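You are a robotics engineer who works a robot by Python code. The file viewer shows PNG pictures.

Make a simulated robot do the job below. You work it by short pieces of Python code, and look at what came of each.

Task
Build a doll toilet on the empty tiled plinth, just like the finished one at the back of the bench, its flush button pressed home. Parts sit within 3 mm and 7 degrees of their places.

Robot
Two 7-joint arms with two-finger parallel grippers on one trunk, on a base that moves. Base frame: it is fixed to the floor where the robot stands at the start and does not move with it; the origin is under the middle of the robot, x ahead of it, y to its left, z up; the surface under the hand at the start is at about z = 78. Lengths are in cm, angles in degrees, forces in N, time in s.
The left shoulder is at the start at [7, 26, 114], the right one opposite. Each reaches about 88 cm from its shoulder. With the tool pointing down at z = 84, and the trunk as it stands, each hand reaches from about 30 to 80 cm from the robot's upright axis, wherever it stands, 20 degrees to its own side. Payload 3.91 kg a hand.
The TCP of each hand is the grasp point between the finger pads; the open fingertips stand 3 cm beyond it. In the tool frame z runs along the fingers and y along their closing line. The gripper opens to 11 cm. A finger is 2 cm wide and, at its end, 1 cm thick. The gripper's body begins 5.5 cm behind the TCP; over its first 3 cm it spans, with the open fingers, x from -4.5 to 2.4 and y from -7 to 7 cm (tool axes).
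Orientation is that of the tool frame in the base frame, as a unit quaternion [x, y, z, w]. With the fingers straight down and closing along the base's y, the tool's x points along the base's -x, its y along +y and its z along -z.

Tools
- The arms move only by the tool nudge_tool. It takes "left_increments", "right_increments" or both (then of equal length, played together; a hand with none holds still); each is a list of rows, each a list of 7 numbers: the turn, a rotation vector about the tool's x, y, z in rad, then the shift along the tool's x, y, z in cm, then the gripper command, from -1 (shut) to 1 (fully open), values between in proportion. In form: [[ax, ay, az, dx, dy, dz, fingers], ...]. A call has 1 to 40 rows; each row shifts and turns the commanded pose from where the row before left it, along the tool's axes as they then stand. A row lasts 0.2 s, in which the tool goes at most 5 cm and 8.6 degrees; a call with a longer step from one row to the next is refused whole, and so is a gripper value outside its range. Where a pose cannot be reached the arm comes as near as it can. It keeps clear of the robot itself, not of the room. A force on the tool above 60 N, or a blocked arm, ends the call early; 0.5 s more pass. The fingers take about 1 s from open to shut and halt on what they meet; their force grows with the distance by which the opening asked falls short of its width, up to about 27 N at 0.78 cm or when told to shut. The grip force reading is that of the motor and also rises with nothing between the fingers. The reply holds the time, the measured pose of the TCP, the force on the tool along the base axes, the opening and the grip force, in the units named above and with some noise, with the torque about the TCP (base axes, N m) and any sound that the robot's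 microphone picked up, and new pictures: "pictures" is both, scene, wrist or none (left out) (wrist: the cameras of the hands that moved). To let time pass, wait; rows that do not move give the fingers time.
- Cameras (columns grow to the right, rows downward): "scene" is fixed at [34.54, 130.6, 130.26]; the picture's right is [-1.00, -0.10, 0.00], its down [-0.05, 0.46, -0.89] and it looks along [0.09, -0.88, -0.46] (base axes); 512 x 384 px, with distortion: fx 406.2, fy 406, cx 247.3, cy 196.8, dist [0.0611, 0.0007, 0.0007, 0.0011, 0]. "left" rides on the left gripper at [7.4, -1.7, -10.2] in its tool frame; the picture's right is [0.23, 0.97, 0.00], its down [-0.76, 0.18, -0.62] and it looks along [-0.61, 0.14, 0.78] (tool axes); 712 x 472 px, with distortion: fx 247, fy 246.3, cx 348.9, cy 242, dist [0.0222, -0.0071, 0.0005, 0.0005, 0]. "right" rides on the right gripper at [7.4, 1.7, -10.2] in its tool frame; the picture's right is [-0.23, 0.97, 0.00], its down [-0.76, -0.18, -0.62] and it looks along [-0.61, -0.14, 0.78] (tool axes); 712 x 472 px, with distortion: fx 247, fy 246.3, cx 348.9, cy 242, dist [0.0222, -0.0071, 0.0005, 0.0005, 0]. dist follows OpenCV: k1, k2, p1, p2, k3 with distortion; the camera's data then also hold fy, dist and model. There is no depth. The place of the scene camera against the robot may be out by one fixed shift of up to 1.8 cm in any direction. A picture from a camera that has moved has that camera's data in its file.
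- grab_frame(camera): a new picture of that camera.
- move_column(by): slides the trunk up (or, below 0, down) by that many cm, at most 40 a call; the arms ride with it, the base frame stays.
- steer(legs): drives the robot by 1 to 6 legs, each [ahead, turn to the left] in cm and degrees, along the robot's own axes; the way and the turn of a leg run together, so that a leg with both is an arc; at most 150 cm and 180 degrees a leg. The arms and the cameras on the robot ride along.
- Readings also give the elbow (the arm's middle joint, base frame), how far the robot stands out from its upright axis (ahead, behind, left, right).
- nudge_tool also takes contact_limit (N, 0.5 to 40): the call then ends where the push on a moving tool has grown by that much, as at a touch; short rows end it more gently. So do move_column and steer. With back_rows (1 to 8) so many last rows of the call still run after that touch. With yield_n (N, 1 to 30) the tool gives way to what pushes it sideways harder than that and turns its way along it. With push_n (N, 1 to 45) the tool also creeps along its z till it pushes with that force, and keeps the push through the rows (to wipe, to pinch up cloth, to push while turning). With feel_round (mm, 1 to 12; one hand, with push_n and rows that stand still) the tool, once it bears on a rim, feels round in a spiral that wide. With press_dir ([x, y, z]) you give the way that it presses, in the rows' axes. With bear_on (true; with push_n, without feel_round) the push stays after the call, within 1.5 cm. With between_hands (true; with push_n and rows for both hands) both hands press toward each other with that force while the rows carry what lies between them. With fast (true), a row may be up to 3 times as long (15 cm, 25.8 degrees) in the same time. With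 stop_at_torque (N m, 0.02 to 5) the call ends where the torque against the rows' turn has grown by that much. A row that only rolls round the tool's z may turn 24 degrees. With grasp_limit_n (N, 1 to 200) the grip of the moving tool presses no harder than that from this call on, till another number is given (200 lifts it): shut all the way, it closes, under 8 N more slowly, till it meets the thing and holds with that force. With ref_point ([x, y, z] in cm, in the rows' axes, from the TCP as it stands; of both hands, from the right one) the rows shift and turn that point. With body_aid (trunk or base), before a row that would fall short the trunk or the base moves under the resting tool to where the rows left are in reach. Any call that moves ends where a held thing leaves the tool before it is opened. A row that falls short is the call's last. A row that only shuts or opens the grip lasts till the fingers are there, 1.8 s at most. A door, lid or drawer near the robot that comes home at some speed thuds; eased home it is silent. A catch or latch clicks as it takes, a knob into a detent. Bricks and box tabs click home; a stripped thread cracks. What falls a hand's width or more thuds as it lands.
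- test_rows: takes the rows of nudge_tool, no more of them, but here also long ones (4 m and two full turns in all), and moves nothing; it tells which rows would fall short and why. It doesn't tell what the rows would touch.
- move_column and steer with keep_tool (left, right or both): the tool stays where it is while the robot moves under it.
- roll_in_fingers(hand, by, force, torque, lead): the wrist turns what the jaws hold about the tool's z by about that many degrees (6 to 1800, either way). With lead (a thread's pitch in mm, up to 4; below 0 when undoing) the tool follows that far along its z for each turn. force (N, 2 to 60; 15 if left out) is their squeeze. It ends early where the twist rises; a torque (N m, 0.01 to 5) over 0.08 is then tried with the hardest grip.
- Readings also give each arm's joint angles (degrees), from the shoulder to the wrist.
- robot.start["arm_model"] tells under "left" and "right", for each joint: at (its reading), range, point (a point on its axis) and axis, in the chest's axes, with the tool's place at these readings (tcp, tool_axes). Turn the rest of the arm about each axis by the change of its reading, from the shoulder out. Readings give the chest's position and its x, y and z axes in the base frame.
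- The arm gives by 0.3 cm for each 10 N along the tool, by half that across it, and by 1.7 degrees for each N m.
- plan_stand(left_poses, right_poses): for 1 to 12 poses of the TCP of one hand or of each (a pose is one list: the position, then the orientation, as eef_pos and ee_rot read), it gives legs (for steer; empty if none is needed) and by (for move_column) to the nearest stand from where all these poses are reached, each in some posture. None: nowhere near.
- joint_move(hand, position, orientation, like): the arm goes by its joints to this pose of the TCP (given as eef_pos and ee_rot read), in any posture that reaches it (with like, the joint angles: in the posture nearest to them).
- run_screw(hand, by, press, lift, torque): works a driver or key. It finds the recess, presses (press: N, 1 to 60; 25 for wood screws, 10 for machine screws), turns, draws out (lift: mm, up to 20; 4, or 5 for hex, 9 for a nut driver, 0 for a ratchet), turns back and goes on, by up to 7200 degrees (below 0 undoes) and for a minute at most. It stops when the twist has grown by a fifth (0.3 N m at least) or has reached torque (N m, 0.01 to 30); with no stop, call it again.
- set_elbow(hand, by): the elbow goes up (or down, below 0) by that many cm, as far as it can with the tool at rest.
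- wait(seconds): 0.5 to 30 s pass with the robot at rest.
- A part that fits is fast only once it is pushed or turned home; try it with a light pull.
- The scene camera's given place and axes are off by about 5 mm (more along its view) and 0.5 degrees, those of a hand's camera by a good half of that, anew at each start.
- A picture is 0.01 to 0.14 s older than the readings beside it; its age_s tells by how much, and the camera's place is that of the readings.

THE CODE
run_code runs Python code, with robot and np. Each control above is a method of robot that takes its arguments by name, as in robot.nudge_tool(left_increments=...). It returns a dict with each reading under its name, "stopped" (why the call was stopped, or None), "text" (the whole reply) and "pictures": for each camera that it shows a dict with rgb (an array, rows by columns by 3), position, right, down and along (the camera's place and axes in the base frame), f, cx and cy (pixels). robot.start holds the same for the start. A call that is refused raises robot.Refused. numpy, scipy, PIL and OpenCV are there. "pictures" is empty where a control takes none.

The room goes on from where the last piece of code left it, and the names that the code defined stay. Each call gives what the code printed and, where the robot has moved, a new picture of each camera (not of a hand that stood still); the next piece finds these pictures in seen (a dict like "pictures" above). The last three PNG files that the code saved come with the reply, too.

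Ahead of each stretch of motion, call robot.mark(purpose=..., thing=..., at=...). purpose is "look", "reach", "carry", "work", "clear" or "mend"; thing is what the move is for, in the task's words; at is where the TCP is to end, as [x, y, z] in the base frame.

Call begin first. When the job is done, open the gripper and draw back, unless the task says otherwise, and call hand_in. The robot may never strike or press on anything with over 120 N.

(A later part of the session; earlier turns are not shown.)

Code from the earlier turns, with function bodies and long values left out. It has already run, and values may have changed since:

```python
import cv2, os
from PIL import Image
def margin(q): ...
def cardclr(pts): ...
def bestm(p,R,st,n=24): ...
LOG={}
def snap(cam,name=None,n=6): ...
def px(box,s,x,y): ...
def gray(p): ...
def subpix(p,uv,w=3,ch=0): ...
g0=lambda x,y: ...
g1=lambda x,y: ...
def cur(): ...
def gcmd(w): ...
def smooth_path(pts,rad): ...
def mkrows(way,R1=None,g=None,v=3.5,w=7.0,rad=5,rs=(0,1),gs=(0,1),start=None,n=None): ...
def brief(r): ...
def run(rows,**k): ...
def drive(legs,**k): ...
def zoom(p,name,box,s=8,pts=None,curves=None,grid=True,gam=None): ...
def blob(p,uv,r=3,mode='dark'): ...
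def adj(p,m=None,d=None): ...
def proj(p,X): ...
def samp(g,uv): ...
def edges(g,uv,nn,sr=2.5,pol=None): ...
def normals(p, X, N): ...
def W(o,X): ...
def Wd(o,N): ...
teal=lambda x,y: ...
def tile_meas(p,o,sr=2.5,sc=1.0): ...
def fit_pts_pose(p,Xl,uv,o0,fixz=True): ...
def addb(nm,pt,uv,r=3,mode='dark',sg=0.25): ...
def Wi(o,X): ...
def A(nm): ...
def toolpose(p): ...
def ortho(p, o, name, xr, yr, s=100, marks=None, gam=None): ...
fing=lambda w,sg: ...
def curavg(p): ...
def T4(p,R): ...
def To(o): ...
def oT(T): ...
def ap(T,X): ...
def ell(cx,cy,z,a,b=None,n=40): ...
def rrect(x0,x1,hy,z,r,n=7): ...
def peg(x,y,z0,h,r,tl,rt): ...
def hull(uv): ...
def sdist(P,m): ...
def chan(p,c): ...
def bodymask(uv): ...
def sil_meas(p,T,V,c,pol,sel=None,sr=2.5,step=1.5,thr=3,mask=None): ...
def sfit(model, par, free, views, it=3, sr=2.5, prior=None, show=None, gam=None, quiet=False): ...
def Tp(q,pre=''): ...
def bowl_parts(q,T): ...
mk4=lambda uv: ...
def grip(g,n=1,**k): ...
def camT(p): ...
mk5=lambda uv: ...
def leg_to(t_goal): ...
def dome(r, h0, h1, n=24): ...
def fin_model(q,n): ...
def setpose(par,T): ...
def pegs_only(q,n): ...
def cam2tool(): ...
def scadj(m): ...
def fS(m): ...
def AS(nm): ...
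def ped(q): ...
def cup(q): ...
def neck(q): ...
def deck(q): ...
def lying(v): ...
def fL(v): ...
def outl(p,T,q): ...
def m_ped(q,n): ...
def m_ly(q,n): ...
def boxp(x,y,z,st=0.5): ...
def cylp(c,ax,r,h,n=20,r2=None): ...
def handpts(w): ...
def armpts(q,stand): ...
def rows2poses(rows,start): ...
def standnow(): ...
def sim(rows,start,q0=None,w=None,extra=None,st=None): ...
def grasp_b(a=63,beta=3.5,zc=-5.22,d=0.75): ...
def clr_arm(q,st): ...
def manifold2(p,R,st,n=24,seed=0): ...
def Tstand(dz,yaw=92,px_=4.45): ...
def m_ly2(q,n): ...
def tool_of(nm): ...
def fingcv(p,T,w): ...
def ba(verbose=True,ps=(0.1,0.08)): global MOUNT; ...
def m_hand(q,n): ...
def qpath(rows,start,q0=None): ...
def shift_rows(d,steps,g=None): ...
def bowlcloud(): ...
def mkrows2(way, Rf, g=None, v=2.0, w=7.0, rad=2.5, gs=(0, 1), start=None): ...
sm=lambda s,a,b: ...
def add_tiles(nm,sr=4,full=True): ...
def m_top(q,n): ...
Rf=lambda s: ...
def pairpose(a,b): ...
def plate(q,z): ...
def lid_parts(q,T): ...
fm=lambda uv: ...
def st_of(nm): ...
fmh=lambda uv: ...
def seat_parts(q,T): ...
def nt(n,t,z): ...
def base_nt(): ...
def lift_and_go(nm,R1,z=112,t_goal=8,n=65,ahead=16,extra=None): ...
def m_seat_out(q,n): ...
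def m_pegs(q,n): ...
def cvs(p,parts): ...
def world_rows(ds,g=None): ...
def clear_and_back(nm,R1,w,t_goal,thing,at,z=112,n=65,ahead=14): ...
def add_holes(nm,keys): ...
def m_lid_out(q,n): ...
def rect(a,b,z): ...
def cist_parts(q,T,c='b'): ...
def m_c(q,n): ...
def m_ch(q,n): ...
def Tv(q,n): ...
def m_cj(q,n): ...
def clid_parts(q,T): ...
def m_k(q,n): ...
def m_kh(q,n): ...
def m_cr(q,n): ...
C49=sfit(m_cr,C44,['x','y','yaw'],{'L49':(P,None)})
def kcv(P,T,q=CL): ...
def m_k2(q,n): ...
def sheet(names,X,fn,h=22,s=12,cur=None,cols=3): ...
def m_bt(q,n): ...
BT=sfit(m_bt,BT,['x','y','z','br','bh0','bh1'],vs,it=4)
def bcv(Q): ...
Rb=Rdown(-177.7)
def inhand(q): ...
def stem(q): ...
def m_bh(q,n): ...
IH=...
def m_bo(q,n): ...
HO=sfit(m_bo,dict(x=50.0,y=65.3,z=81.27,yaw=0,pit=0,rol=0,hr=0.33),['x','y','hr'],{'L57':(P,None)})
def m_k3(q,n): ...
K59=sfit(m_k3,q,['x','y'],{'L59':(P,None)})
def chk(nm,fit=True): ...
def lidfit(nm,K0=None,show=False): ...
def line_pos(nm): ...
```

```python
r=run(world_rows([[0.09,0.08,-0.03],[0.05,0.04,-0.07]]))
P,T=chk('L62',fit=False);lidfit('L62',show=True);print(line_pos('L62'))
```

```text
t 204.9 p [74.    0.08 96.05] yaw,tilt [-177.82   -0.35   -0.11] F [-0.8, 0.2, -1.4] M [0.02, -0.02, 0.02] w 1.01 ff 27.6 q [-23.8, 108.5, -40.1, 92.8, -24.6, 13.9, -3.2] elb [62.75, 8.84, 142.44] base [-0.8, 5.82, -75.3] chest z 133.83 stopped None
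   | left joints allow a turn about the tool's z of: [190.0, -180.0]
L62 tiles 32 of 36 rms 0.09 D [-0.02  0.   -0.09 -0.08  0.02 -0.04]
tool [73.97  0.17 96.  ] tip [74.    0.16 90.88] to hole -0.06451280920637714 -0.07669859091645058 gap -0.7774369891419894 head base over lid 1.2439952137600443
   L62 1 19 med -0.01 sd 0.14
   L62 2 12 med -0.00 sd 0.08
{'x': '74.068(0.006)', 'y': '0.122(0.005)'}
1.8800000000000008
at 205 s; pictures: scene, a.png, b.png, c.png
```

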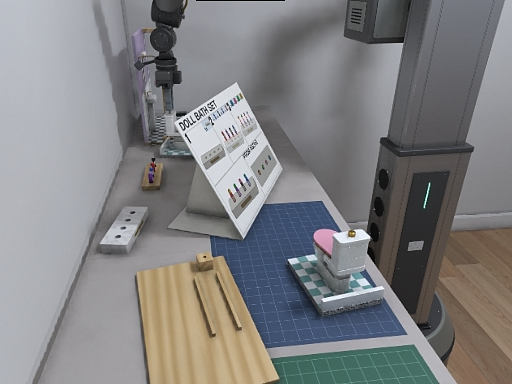

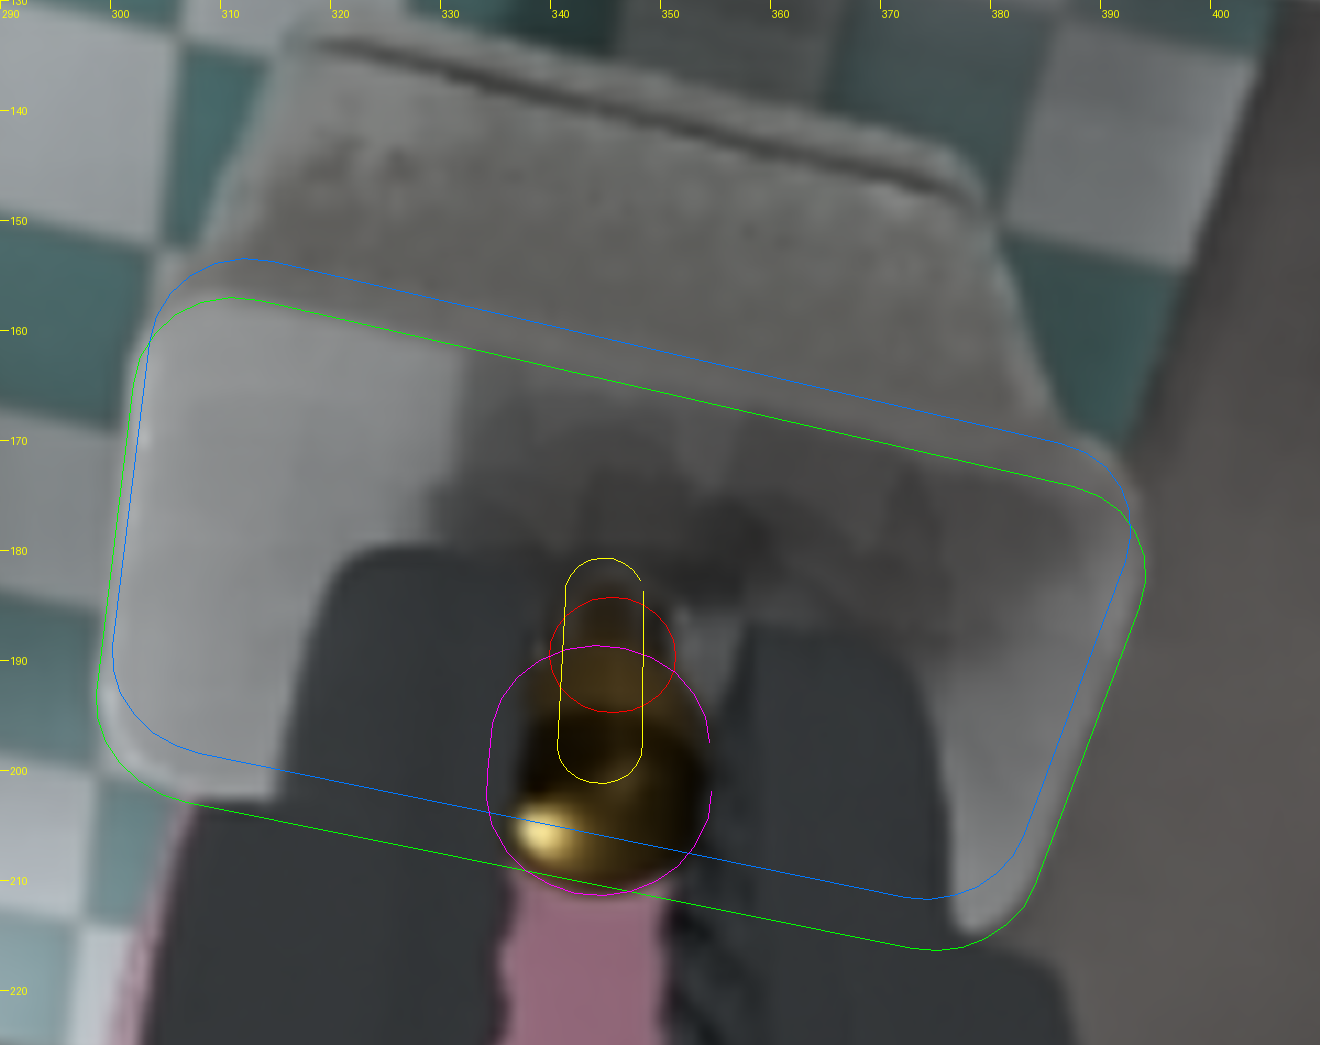

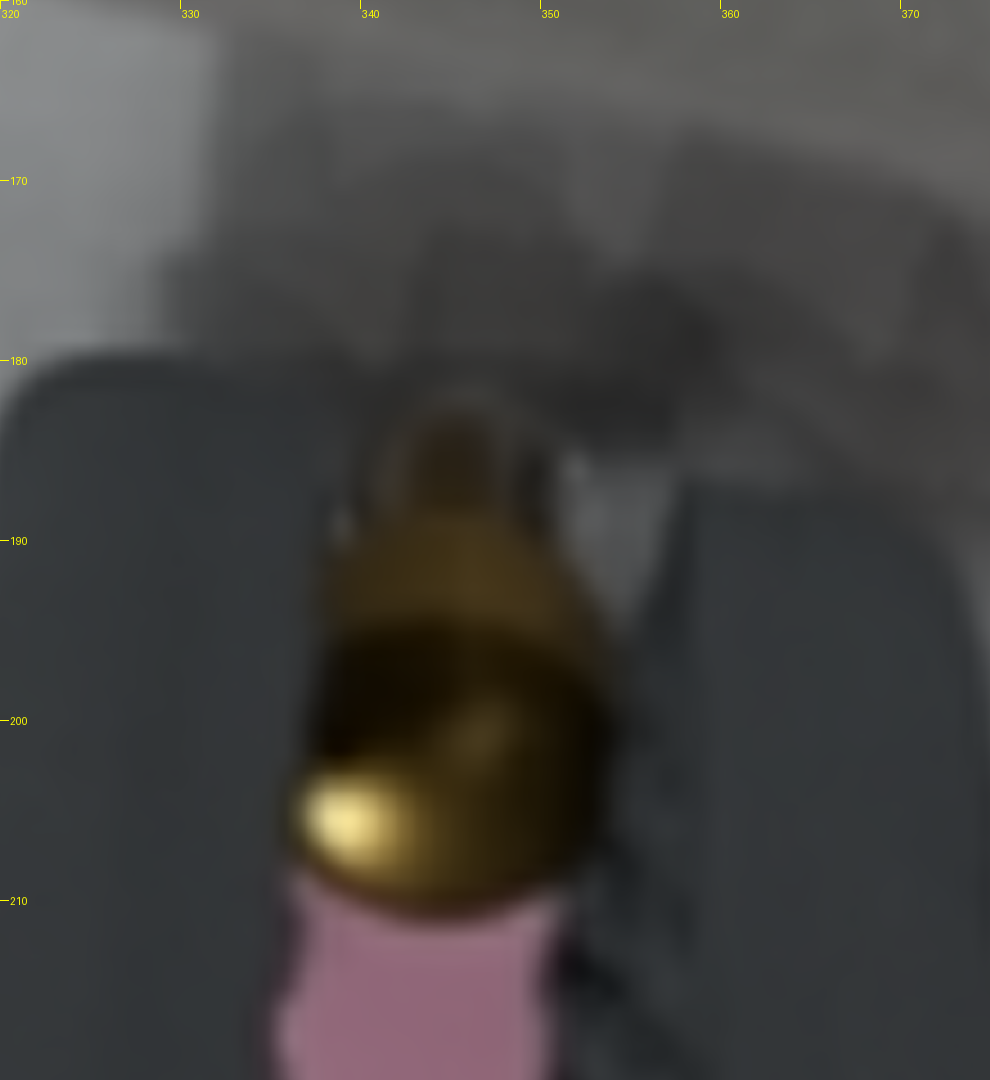

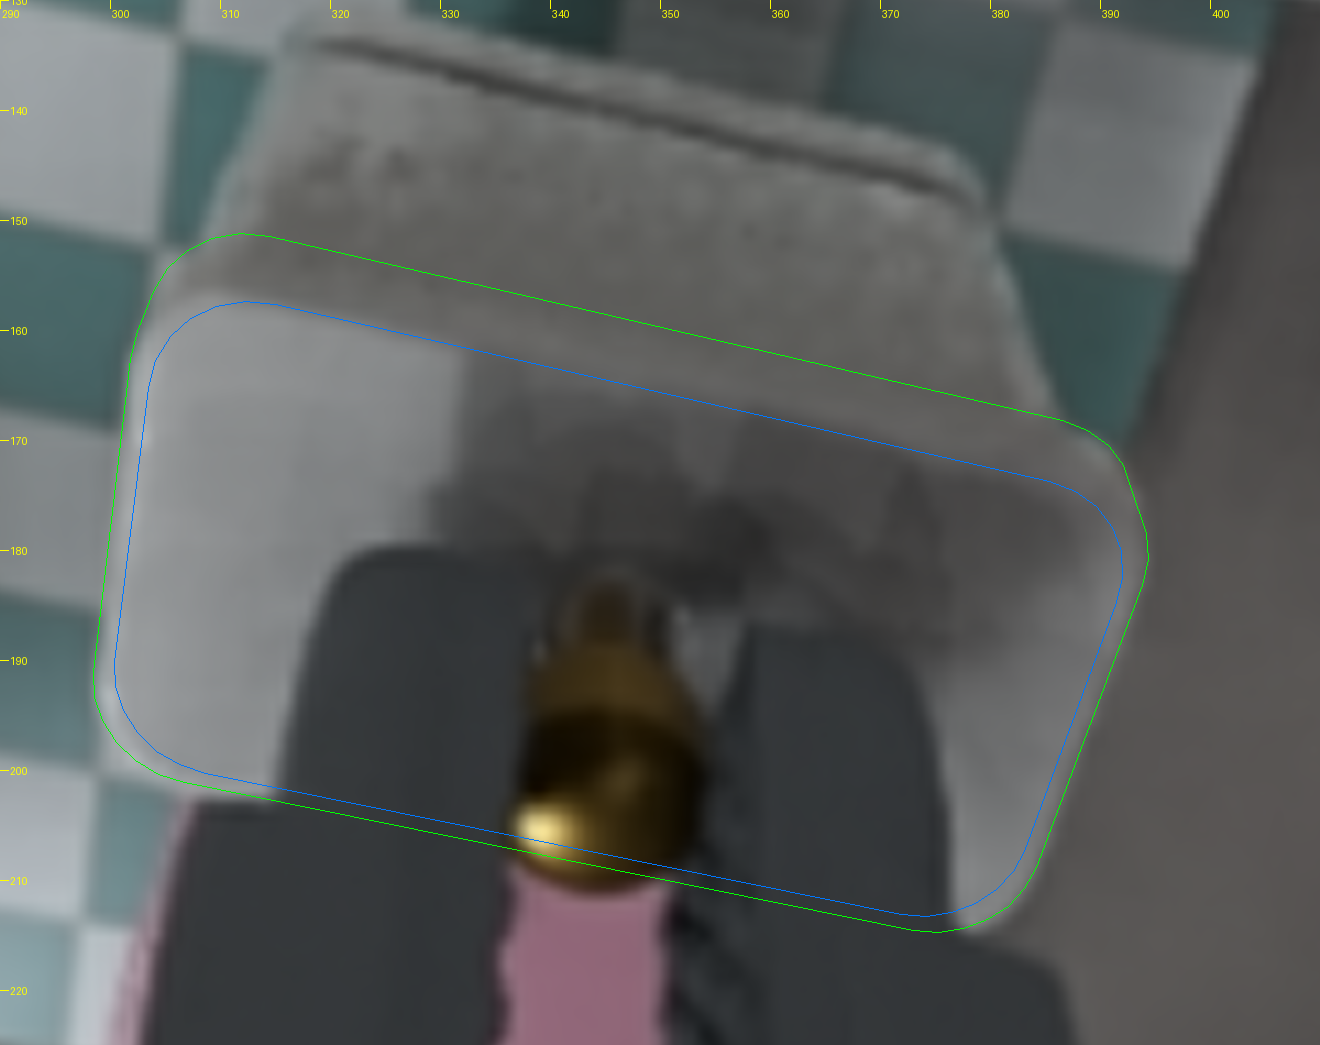

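```python
robot.mark(purpose='work',thing='flush button',at=[73.9,0.1,94.75])
r=run(world_rows([[-0.05,-0.03,-0.1]]+[[0,0,-0.1]]*15+[[0,0,0]]*2),contact_limit=12)
print(r.get('left_mean force'))
P,T=chk('L63',fit=False);lidfit('L63',show=True);print(line_pos('L63'))
```

```text
t 208.7 p [73.85  0.07 94.84] yaw,tilt [-177.94   -0.57    0.12] F [-1.0, 1.0, 10.0] M [0.08, 0.01, 0.03] w 1.01 ff 26.8 q [-25.7, 106.4, -37.2, 91.5, -25.9, 12.9, -4.2] elb [62.99, 9.06, 141.01] base [-0.8, 5.82, -75.3] chest z 133.91 stopped None
   | left joints allow a turn about the tool's z of: [190.0, -180.0]
   | heard: snap
[0.43, 1.18, 8.88]
L63 tiles 25 of 29 rms 0.09 D [-0.04 -0.   -0.06 -0.06  0.1  -0.  ]
tool [73.88  0.14 94.84] tip [73.92  0.13 89.72] to hole 0.014642339453985187 -0.044446753472669395 gap -1.9430535598620793 head base over lid 0.07835468088556752
   L63 1 18 med 0.01 sd 0.13
   L63 2 13 med -0.04 sd 0.18
{'x': '73.972(0.006)', 'y': '0.094(0.005)'}
1.890000000000001
at 209 s; pictures: scene, left, a.png, b.png, c.png
```

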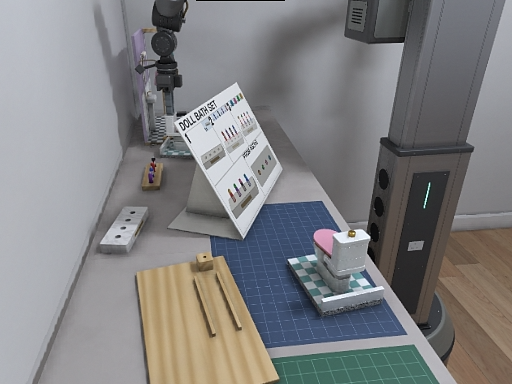

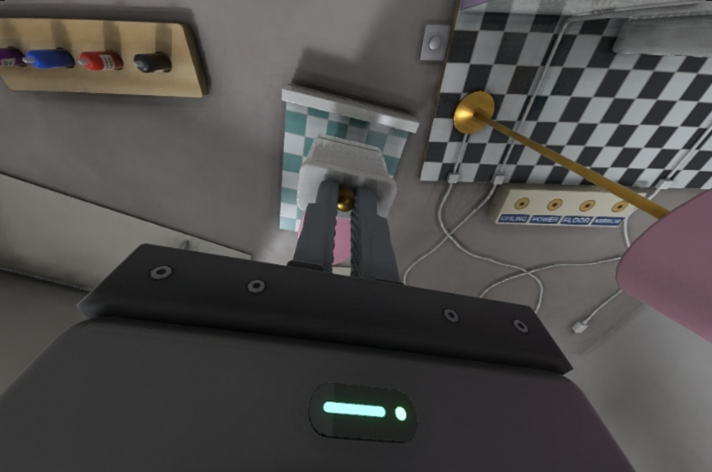

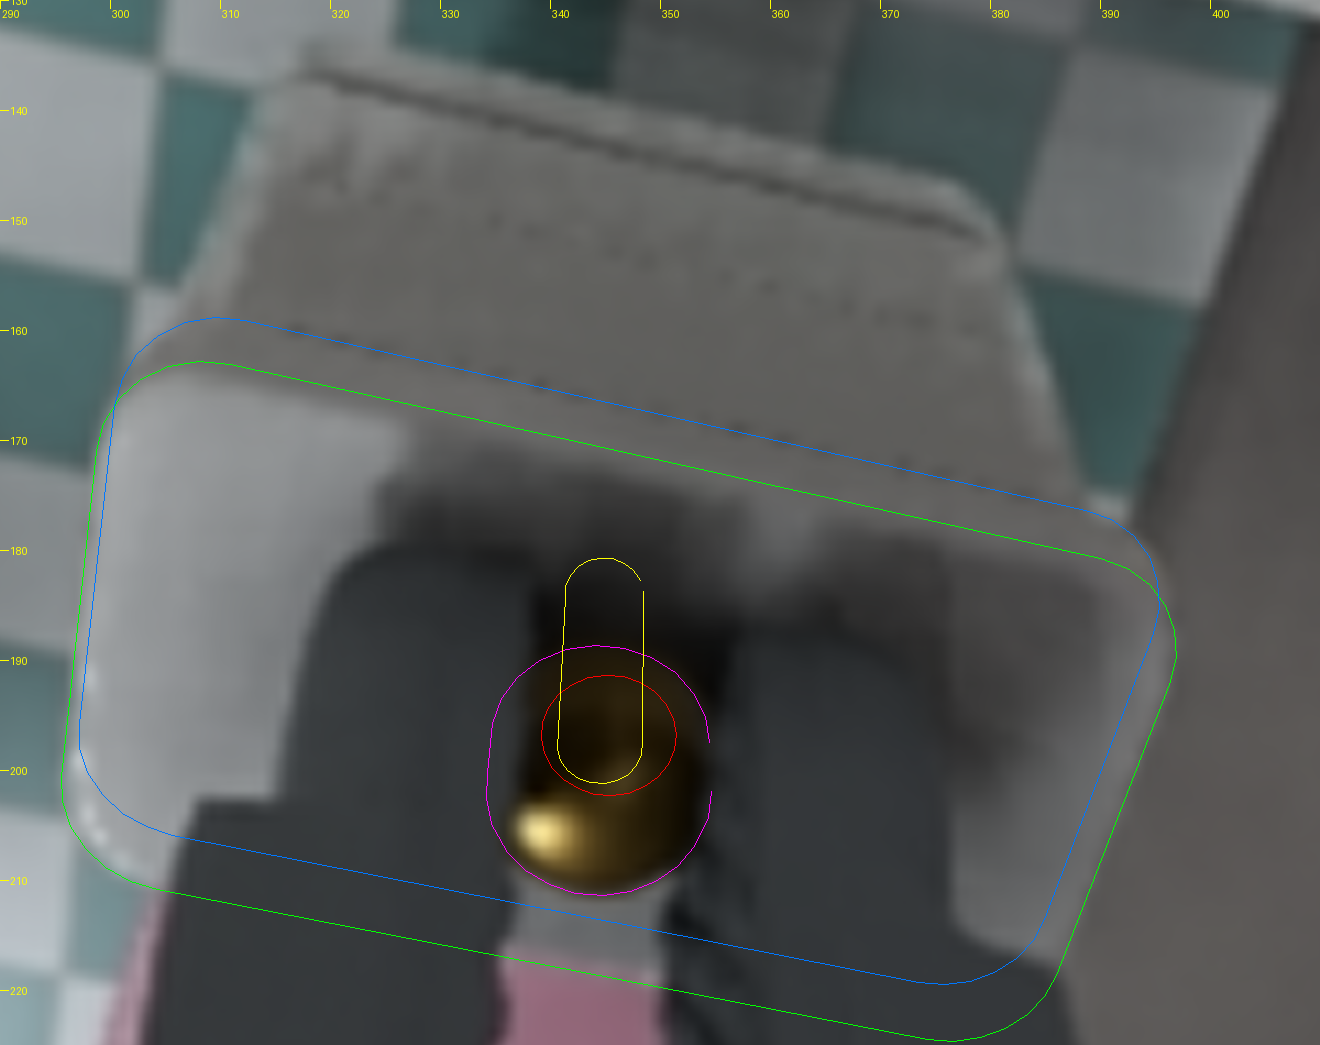

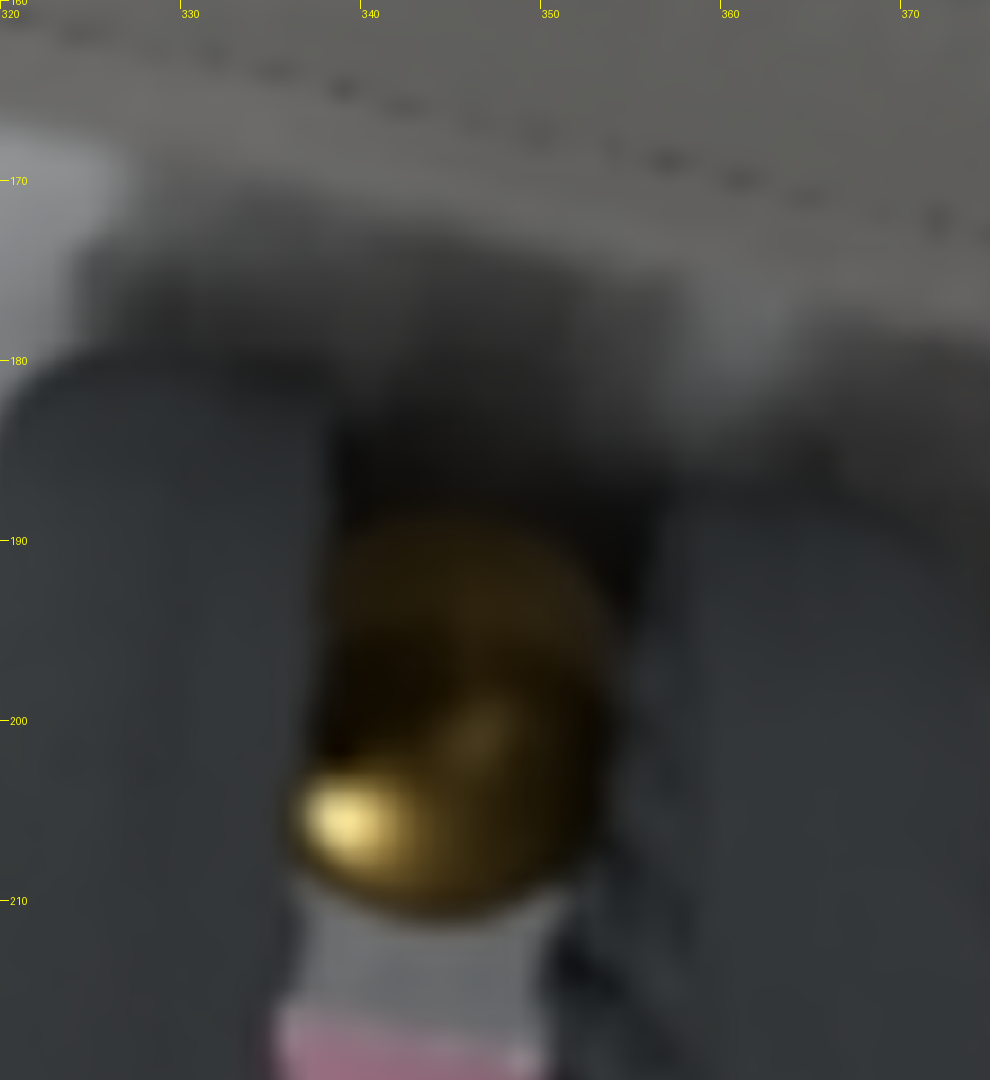

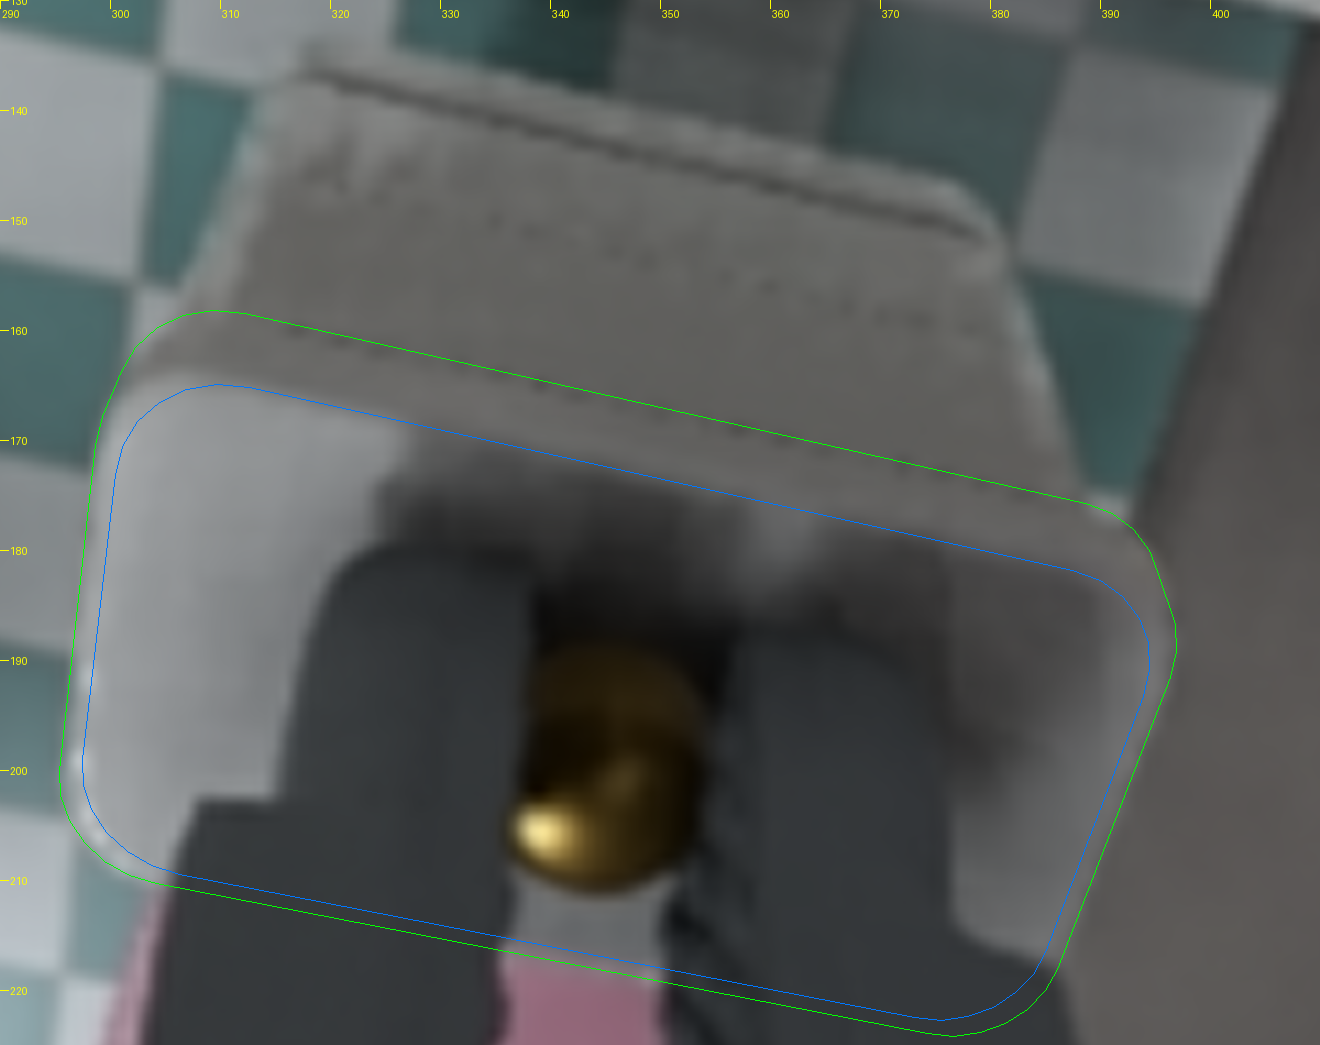

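```python
z63=T[2,3]
r=run(world_rows([[0,0,-0.07]]*3+[[0,0,0]]*3),contact_limit=9)
print(r.get('left_mean force'))
P,T=chk('L64',fit=False);lidfit('L64',show=False);print(line_pos('L64'),T[2,3]-z63)
# image shift of lid relative to the hand between the two pictures
a=chan(LOG['L63'],'y')[155:215,295:325].astype(np.float32);b=chan(LOG['L64'],'y')[155:215,295:325].astype(np.float32)
for nm in('L63','L64'):
    y=chan(LOG[nm],'y');col=y[158:176,310:318].mean(1);g_=np.diff(col);k=np.argmax(g_);w_=g_[k-2:k+3];print(nm,'lid edge row',158.5+(np.arange(k-2,k+3)*w_).sum()/w_.sum())
    y=chan(LOG[nm],'b');col=y[205:216,341:348].mean(1);g_=np.diff(col);k=np.argmax(g_);w_=g_[k-2:k+3];print(nm,'button edge row',205.5+(np.arange(k-2,k+3)*w_).sum()/w_.sum())
```

```text
t 210.1 p [73.85  0.05 94.84] yaw,tilt [-177.94   -0.69    0.13] F [-0.1, 1.7, 13.9] M [0.1, 0.02, 0.04] w 1.01 ff 27.0 q [-25.9, 106.3, -36.9, 91.3, -26.1, 12.8, -4.3] elb [63.09, 9.17, 140.93] base [-0.8, 5.82, -75.3] chest z 133.96 stopped None
   | left joints allow a turn about the tool's z of: [190.0, -180.0]
[-0.33, 1.63, 14.46]
L64 tiles 25 of 28 rms 0.09 D [ 0.02  0.04 -0.01  0.05 -0.03 -0.05]
tool [73.86  0.12 94.84] tip [73.92  0.11 89.72] to hole 0.014756232985149609 -0.028771152675302405 gap -1.9444247335866862 head base over lid 0.07692424974521828
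   L64 1 18 med -0.02 sd 0.27
   L64 2 13 med 0.03 sd 0.19
{'x': '73.959(0.006)', 'y': '0.079(0.005)'}
1.890000000000001 -0.0015334743179664656
L63 lid edge row 165.5024783181202
L63 button edge row 211.20676945159747
L64 lid edge row 165.57910607149185
L64 button edge row 211.2165167607055
at 210 s; pictures: scene, a.png, b.png
```

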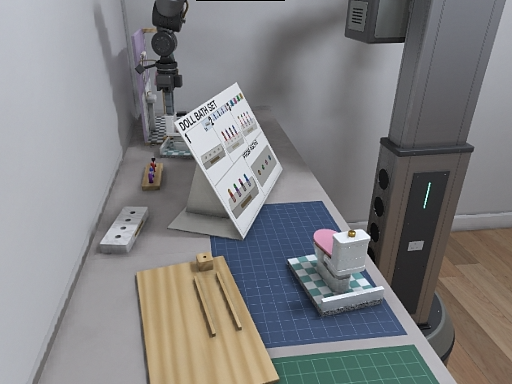

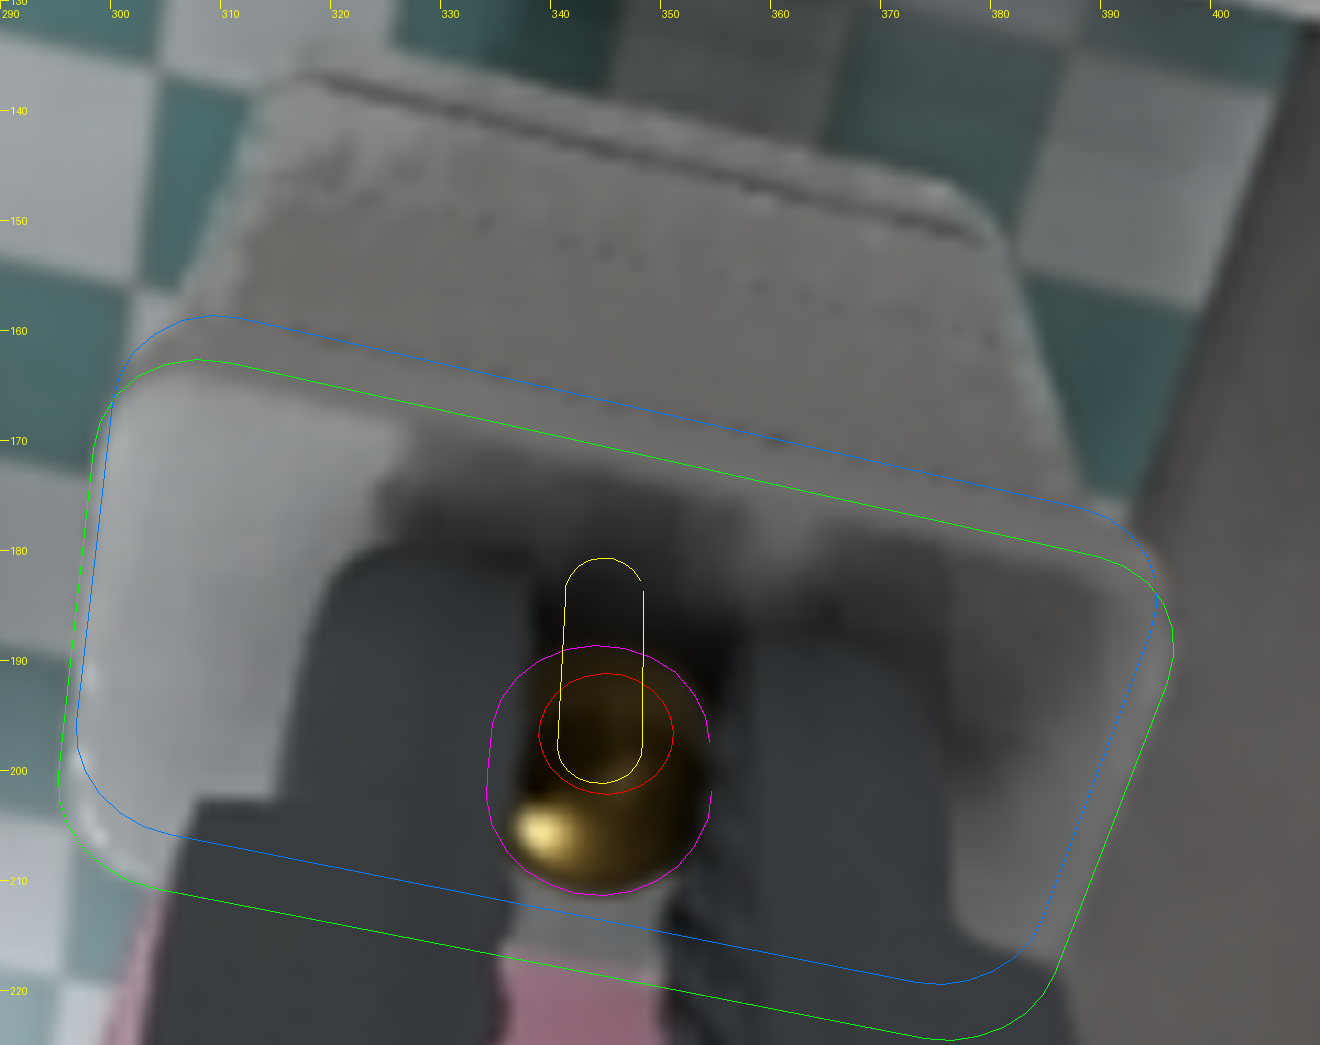

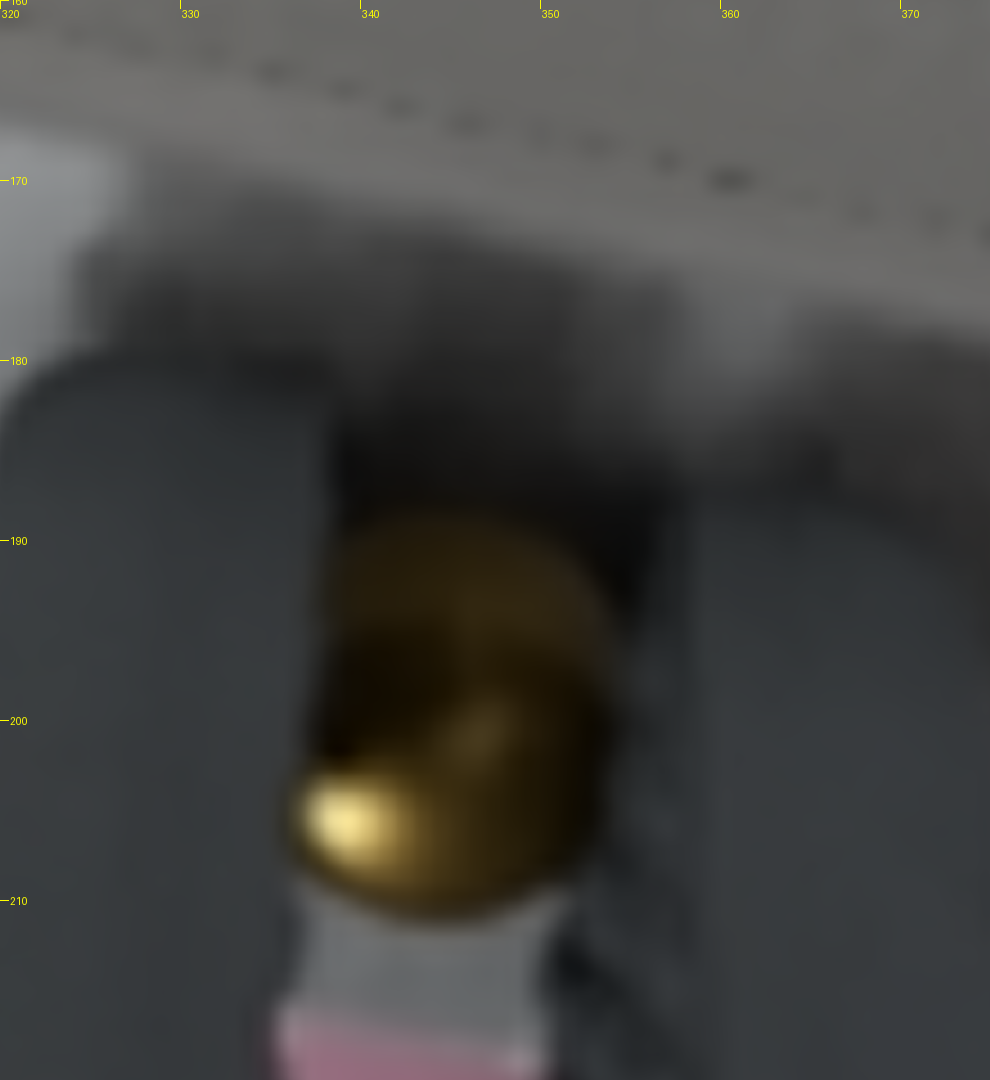

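```python
robot.mark(purpose='clear',thing='flush button',at=[68.0,6.0,110.0])
rows=world_rows([[0,0,0.25],[0,0.01,0.22]])+[[0,0,0,0,0,0,gcmd(4.0)]]
r=run(rows)
p=snap('left','L65',n=12);add_tiles('L65',full=False);P=A('L65');print(tool_of('L65')[:3,3])
Kf=lidfit('L65')
Bq=dict(BT);Bq.update(x=73.92,y=0.1,z=91.68)
B65=sfit(m_bt,Bq,['x','y'],{'L65':(P,None)},show={'a.png':('L65',(290,130,410,235),11)})
```

```text
t 211.2 p [73.9   0.07 94.8 ] yaw,tilt [-177.82   -0.     -0.11] F [0.6, 0.6, 1.6] M [0.06, 0.02, 0.0] w 4.03 ff 0.0 q [-25.6, 106.4, -37.4, 91.2, -25.9, 13.6, -4.4] elb [63.21, 9.01, 140.91] base [-0.8, 5.82, -75.3] chest z 133.92 stopped None
   | left joints allow a turn about the tool's z of: [190.0, -180.0]
L65 tiles 28 of 28 rms 0.09 D [ 0.01  0.01  0.03  0.04 -0.04 -0.03]
[73.92  0.14 94.82]
   L65 1 6 med -0.03 sd 0.49
   L65 2 2 med -0.01 sd 0.04
{'x': '72.274(0.015)', 'y': '0.127(0.016)'}
   L65 0 42 med 0.16 sd 0.31
{'x': '73.847(0.007)', 'y': '0.143(0.005)'}
at 211 s; pictures: scene, left, a.png
```

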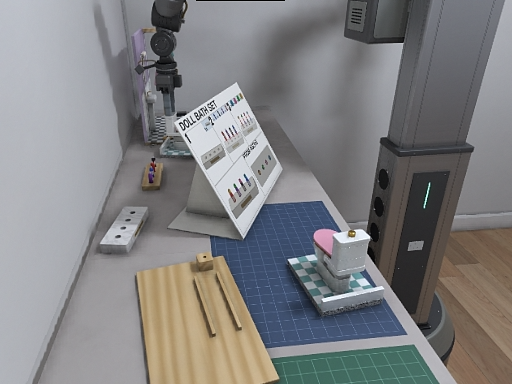

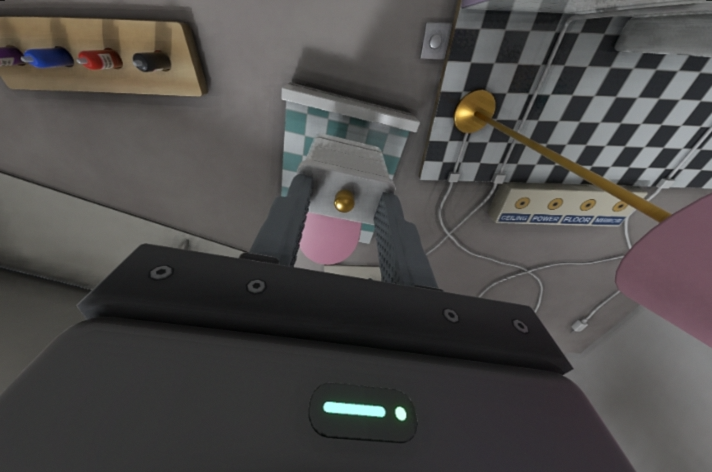

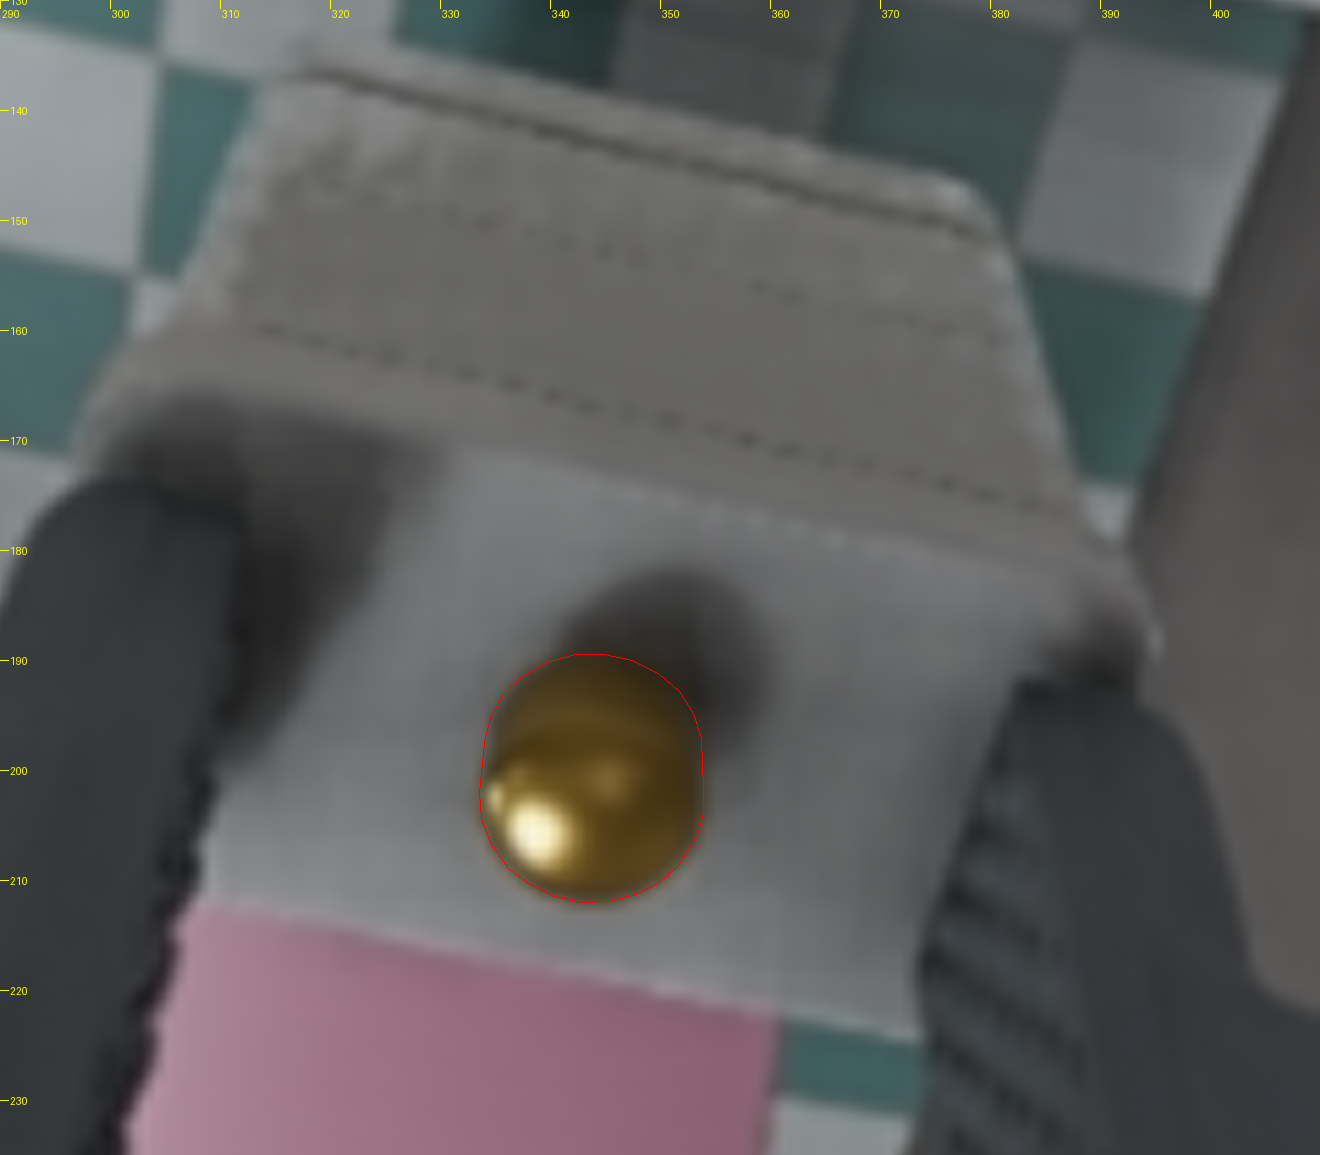

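```python
def m_k5(q,n):
    T=Tp(q);V=np.vstack([rrect(-q['a'],q['a'],q['b'],z,q['r']) for z in(-0.06,-q['t'])])
    return [(T,V,'gr',-1,lambda X:(X[:,0]<-1.55)&(X[:,1]<1.6)&(X[:,1]>-1.0))]
for nm in('L52','L65'):
    k=sfit(m_k5,K59,['x'],{nm:(A(nm),None)})
P2=A('L52');h=sfit(m_k3,K59,['x','y'],{'L52':(P2,None)})
def m_bt2(q,n): return [(Tp(q),dome(q['br'],q['bh0'],q['bh1']),'b',1,lambda X:(X[:,0]<0.35)|(X[:,1]>0.1))]
b=sfit(m_bt2,B65,['x','y'],{'L65':(P,None)})
# same head model on the block, where the head rested on the wood
print(BT)
```

```text
L52 0 28 med -0.01 sd 0.08
{'x': '73.954(0.005)'}
   L65 0 26 med -0.03 sd 0.08
{'x': '73.926(0.005)'}
   L52 0 18 med -0.03 sd 0.19
{'x': '73.941(0.008)', 'y': '0.071(0.007)'}
   L65 0 36 med 0.05 sd 0.21
{'x': '73.838(0.007)', 'y': '0.144(0.005)'}
{'x': 50.07699528916282, 'y': 65.36271472884815, 'z': 81.28728121677345, 'yaw': 24, 'pit': 0, 'rol': 0, 'br': 0.609736558816836, 'bh0': 0.5558752887271875, 'bh1': 0.27132292920834605, 'ka': 1.3, 'kz': 0.0, 'kx': 0.0, 'ky': 0.0}
at 211 s; pictures: none, as the robot has not moved
```

```python
def m_blk(q,n):
    T=Tp(q);V=rrect(-q['a'],q['a'],q['a'],0,0.1)
    return [(T,V,'g',-1,lambda X:(X[:,0]>1.35)&(np.abs(X[:,1])<0.9))]
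base=dict(x=50.03,y=65.4,z=81.28,yaw=23.5,pit=0,rol=0,a=1.5)
out={}
for nm in('L54','L55','L57'):
    Pn=A(nm)
    if nm=='L57': c=sfit(m_bo,dict(HO,z=81.28),['x','y'],{nm:(Pn,None)},quiet=True)
    else: c=sfit(m_bt2,dict(BT,z=81.28+0.02,x=50.06,y=65.29),['x','y'],{nm:(Pn,None)},quiet=True)
    k=sfit(m_blk,dict(base,x=c['x'],y=c['y']),['a','yaw'],{nm:(Pn,None)});print(nm,'centre to rear edge',k['a'])
```

```text
{'x': '50.072(0.008)', 'y': '65.322(0.006)'}
   L54 0 18 med 0.00 sd 0.04
{'a': '1.501(0.005)', 'yaw': '24.154(0.523)'}
L54 centre to rear edge 1.5012827091958754
{'x': '50.065(0.006)', 'y': '65.256(0.005)'}
   L55 0 14 med -0.03 sd 0.41
{'a': '1.442(0.007)', 'yaw': '27.939(0.759)'}
L55 centre to rear edge 1.4416275985657443
{'x': '50.030(0.007)', 'y': '65.504(0.007)'}
   L57 0 17 med -0.02 sd 0.07
{'a': '1.467(0.005)', 'yaw': '23.692(0.578)'}
L57 centre to rear edge 1.466627982883516
at 211 s; pictures: none, as the robot has not moved
```

```python
P=A('L65')
zoom(P,'a.png',(325,178,365,218),28,curves=[proj(P,np.vstack([ell(73.915,0.13,91.66+dz,0.6),ell(73.915,0.13,91.66+dz,0.6)[:1]])) for dz in(0,0.2)],gam=(0,150))
def m_rim(q,n): return [(Tp(q),dome(q['br'],q['bh0'],q['bh1']),'b',1,lambda X:(X[:,2]<0.6)&(((X[:,0]<0.45)&(X[:,0]>-0.3))|(X[:,1]>0.05)&(X[:,0]>0)))]
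q=dict(BT,x=73.9,y=0.13,z=91.66,yaw=0)
b=sfit(m_rim,q,['x','y','br'],{'L65':(P,None)})
b=sfit(m_rim,dict(q,br=0.6),['x','y'],{'L65':(P,None)})
# in-hand rim against the white lid (L59/L60) and the lid centred on the stem (L61, L62, L63)
def m_rim2(q,n): return [(tool_of(n)@inhand(q),dome(q['br'],q['bh0'],q['bh1']),'b',1,lambda X:(X[:,0]>0.3)&(X[:,2]<0.1)&(np.abs(X[:,1])>0.25)&(np.abs(X[:,1])<0.5))]
for nm in('L59','L60'): ih=sfit(m_rim2,dict(IH,br=0.6),['x'],{nm:(A(nm),None)})
for nm in('L61','L62','L63','L64'):
    k=lidfit(nm);print(nm,(np.linalg.inv(tool_of(nm))@np.array([k['x']-0.045,k['y'],91.66,1]))[:3])
```

```text
L65 0 25 med 0.00 sd 0.58
{'x': '73.895(0.016)', 'y': '0.138(0.006)', 'br': '0.596(0.007)'}
   L65 0 25 med -0.05 sd 0.61
{'x': '73.887(0.012)', 'y': '0.137(0.006)'}
   L59 0 7 med -0.02 sd 0.32
{'x': '0.018(0.011)'}
   L60 0 7 med -0.01 sd 0.33
{'x': '0.019(0.011)'}
   L61 1 19 med -0.02 sd 0.11
   L61 2 12 med -0.00 sd 0.17
{'x': '73.839(0.006)', 'y': '-0.022(0.005)'}
L61 [-0.03  0.05  4.38]
   L62 1 19 med -0.01 sd 0.14
   L62 2 12 med -0.00 sd 0.08
{'x': '74.068(0.006)', 'y': '0.122(0.005)'}
L62 [0.03 0.04 4.34]
   L63 1 18 med 0.01 sd 0.13
   L63 2 13 med -0.04 sd 0.18
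{'x': '73.972(0.006)', 'y': '0.094(0.005)'}
L63 [0.02 0.04 3.18]
   L64 1 18 med -0.02 sd 0.27
   L64 2 13 med 0.03 sd 0.19
{'x': '73.959(0.006)', 'y': '0.079(0.005)'}
L64 [0.02 0.04 3.18]
at 211 s; pictures: a.png
```

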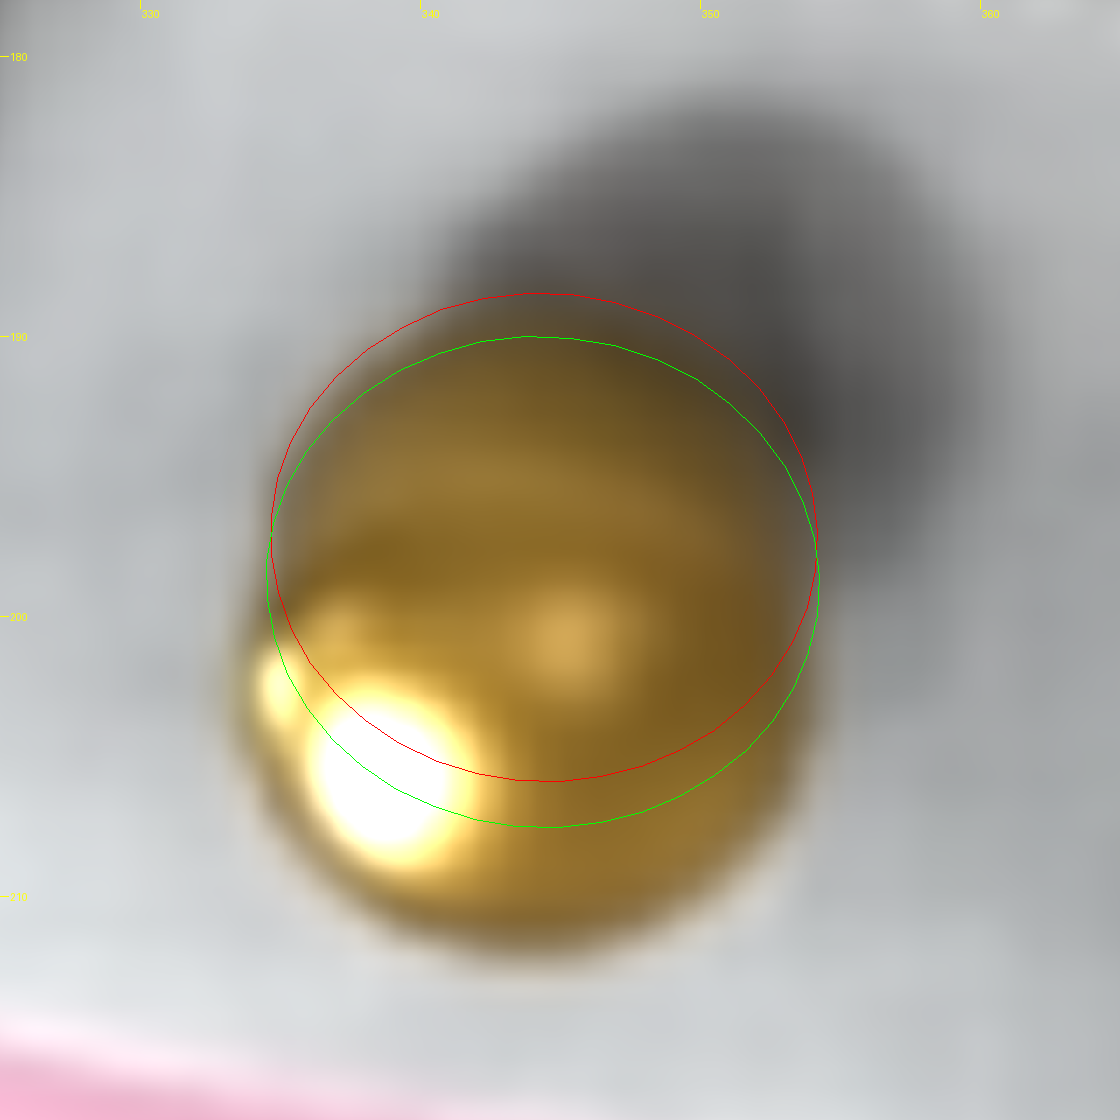

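```python
st0=st_of('L65');p0=st0[0]
rows=mkrows([p0+[0,0,12],np.array([67.0,6.5,110.0])],Rb,g=1.0,v=3.0,rad=7,gs=(0.45,1),start=st0)
sim(rows,st0);t=robot.test_rows(left_increments=rows)['text'];print(t);assert t.startswith('every')
r=run(rows)
p=snap('left','L66',n=16);add_tiles('L66',full=False);P=A('L66')
c=proj(P,np.array([[70.5,0.0,86]]))[0];bx=(int(c[0])-75,max(0,int(c[1])-95),int(c[0])+75,int(c[1])+75)
zoom(P,'a.png',bx,7)
s=snap('scene','S66',n=16);Image.fromarray(s['rgb']).resize((1280,960),Image.BICUBIC).save('b.png')
Image.fromarray(LOG['S0']['rgb']).resize((1280,960),Image.BICUBIC).save('c.png')
```

```text
n 9 q [ -0. 132. -67. 117. -17.  16.  -2.] margin 15 {'body-lamp': (3.7, 0)}
every row is in reach
t 213.5 p [ 67.02   6.56 109.87] yaw,tilt [-177.94   -0.46    0.01] F [0.4, 0.6, -0.9] M [0.0, -0.02, -0.01] w 10.99 ff 0.1 q [-0.4, 131.9, -68.7, 117.8, -15.8, 15.0, -1.9] elb [55.61, 11.86, 156.99] base [-0.8, 5.82, -75.3] chest z 133.94 stopped None
   | left joints allow a turn about the tool's z of: [170.0, -180.0]
L66 tiles 70 of 70 rms 0.09 D [-0.05 -0.02 -0.01 -0.03  0.09 -0.03]
at 213 s; pictures: scene, left, a.png, b.png, c.png
```

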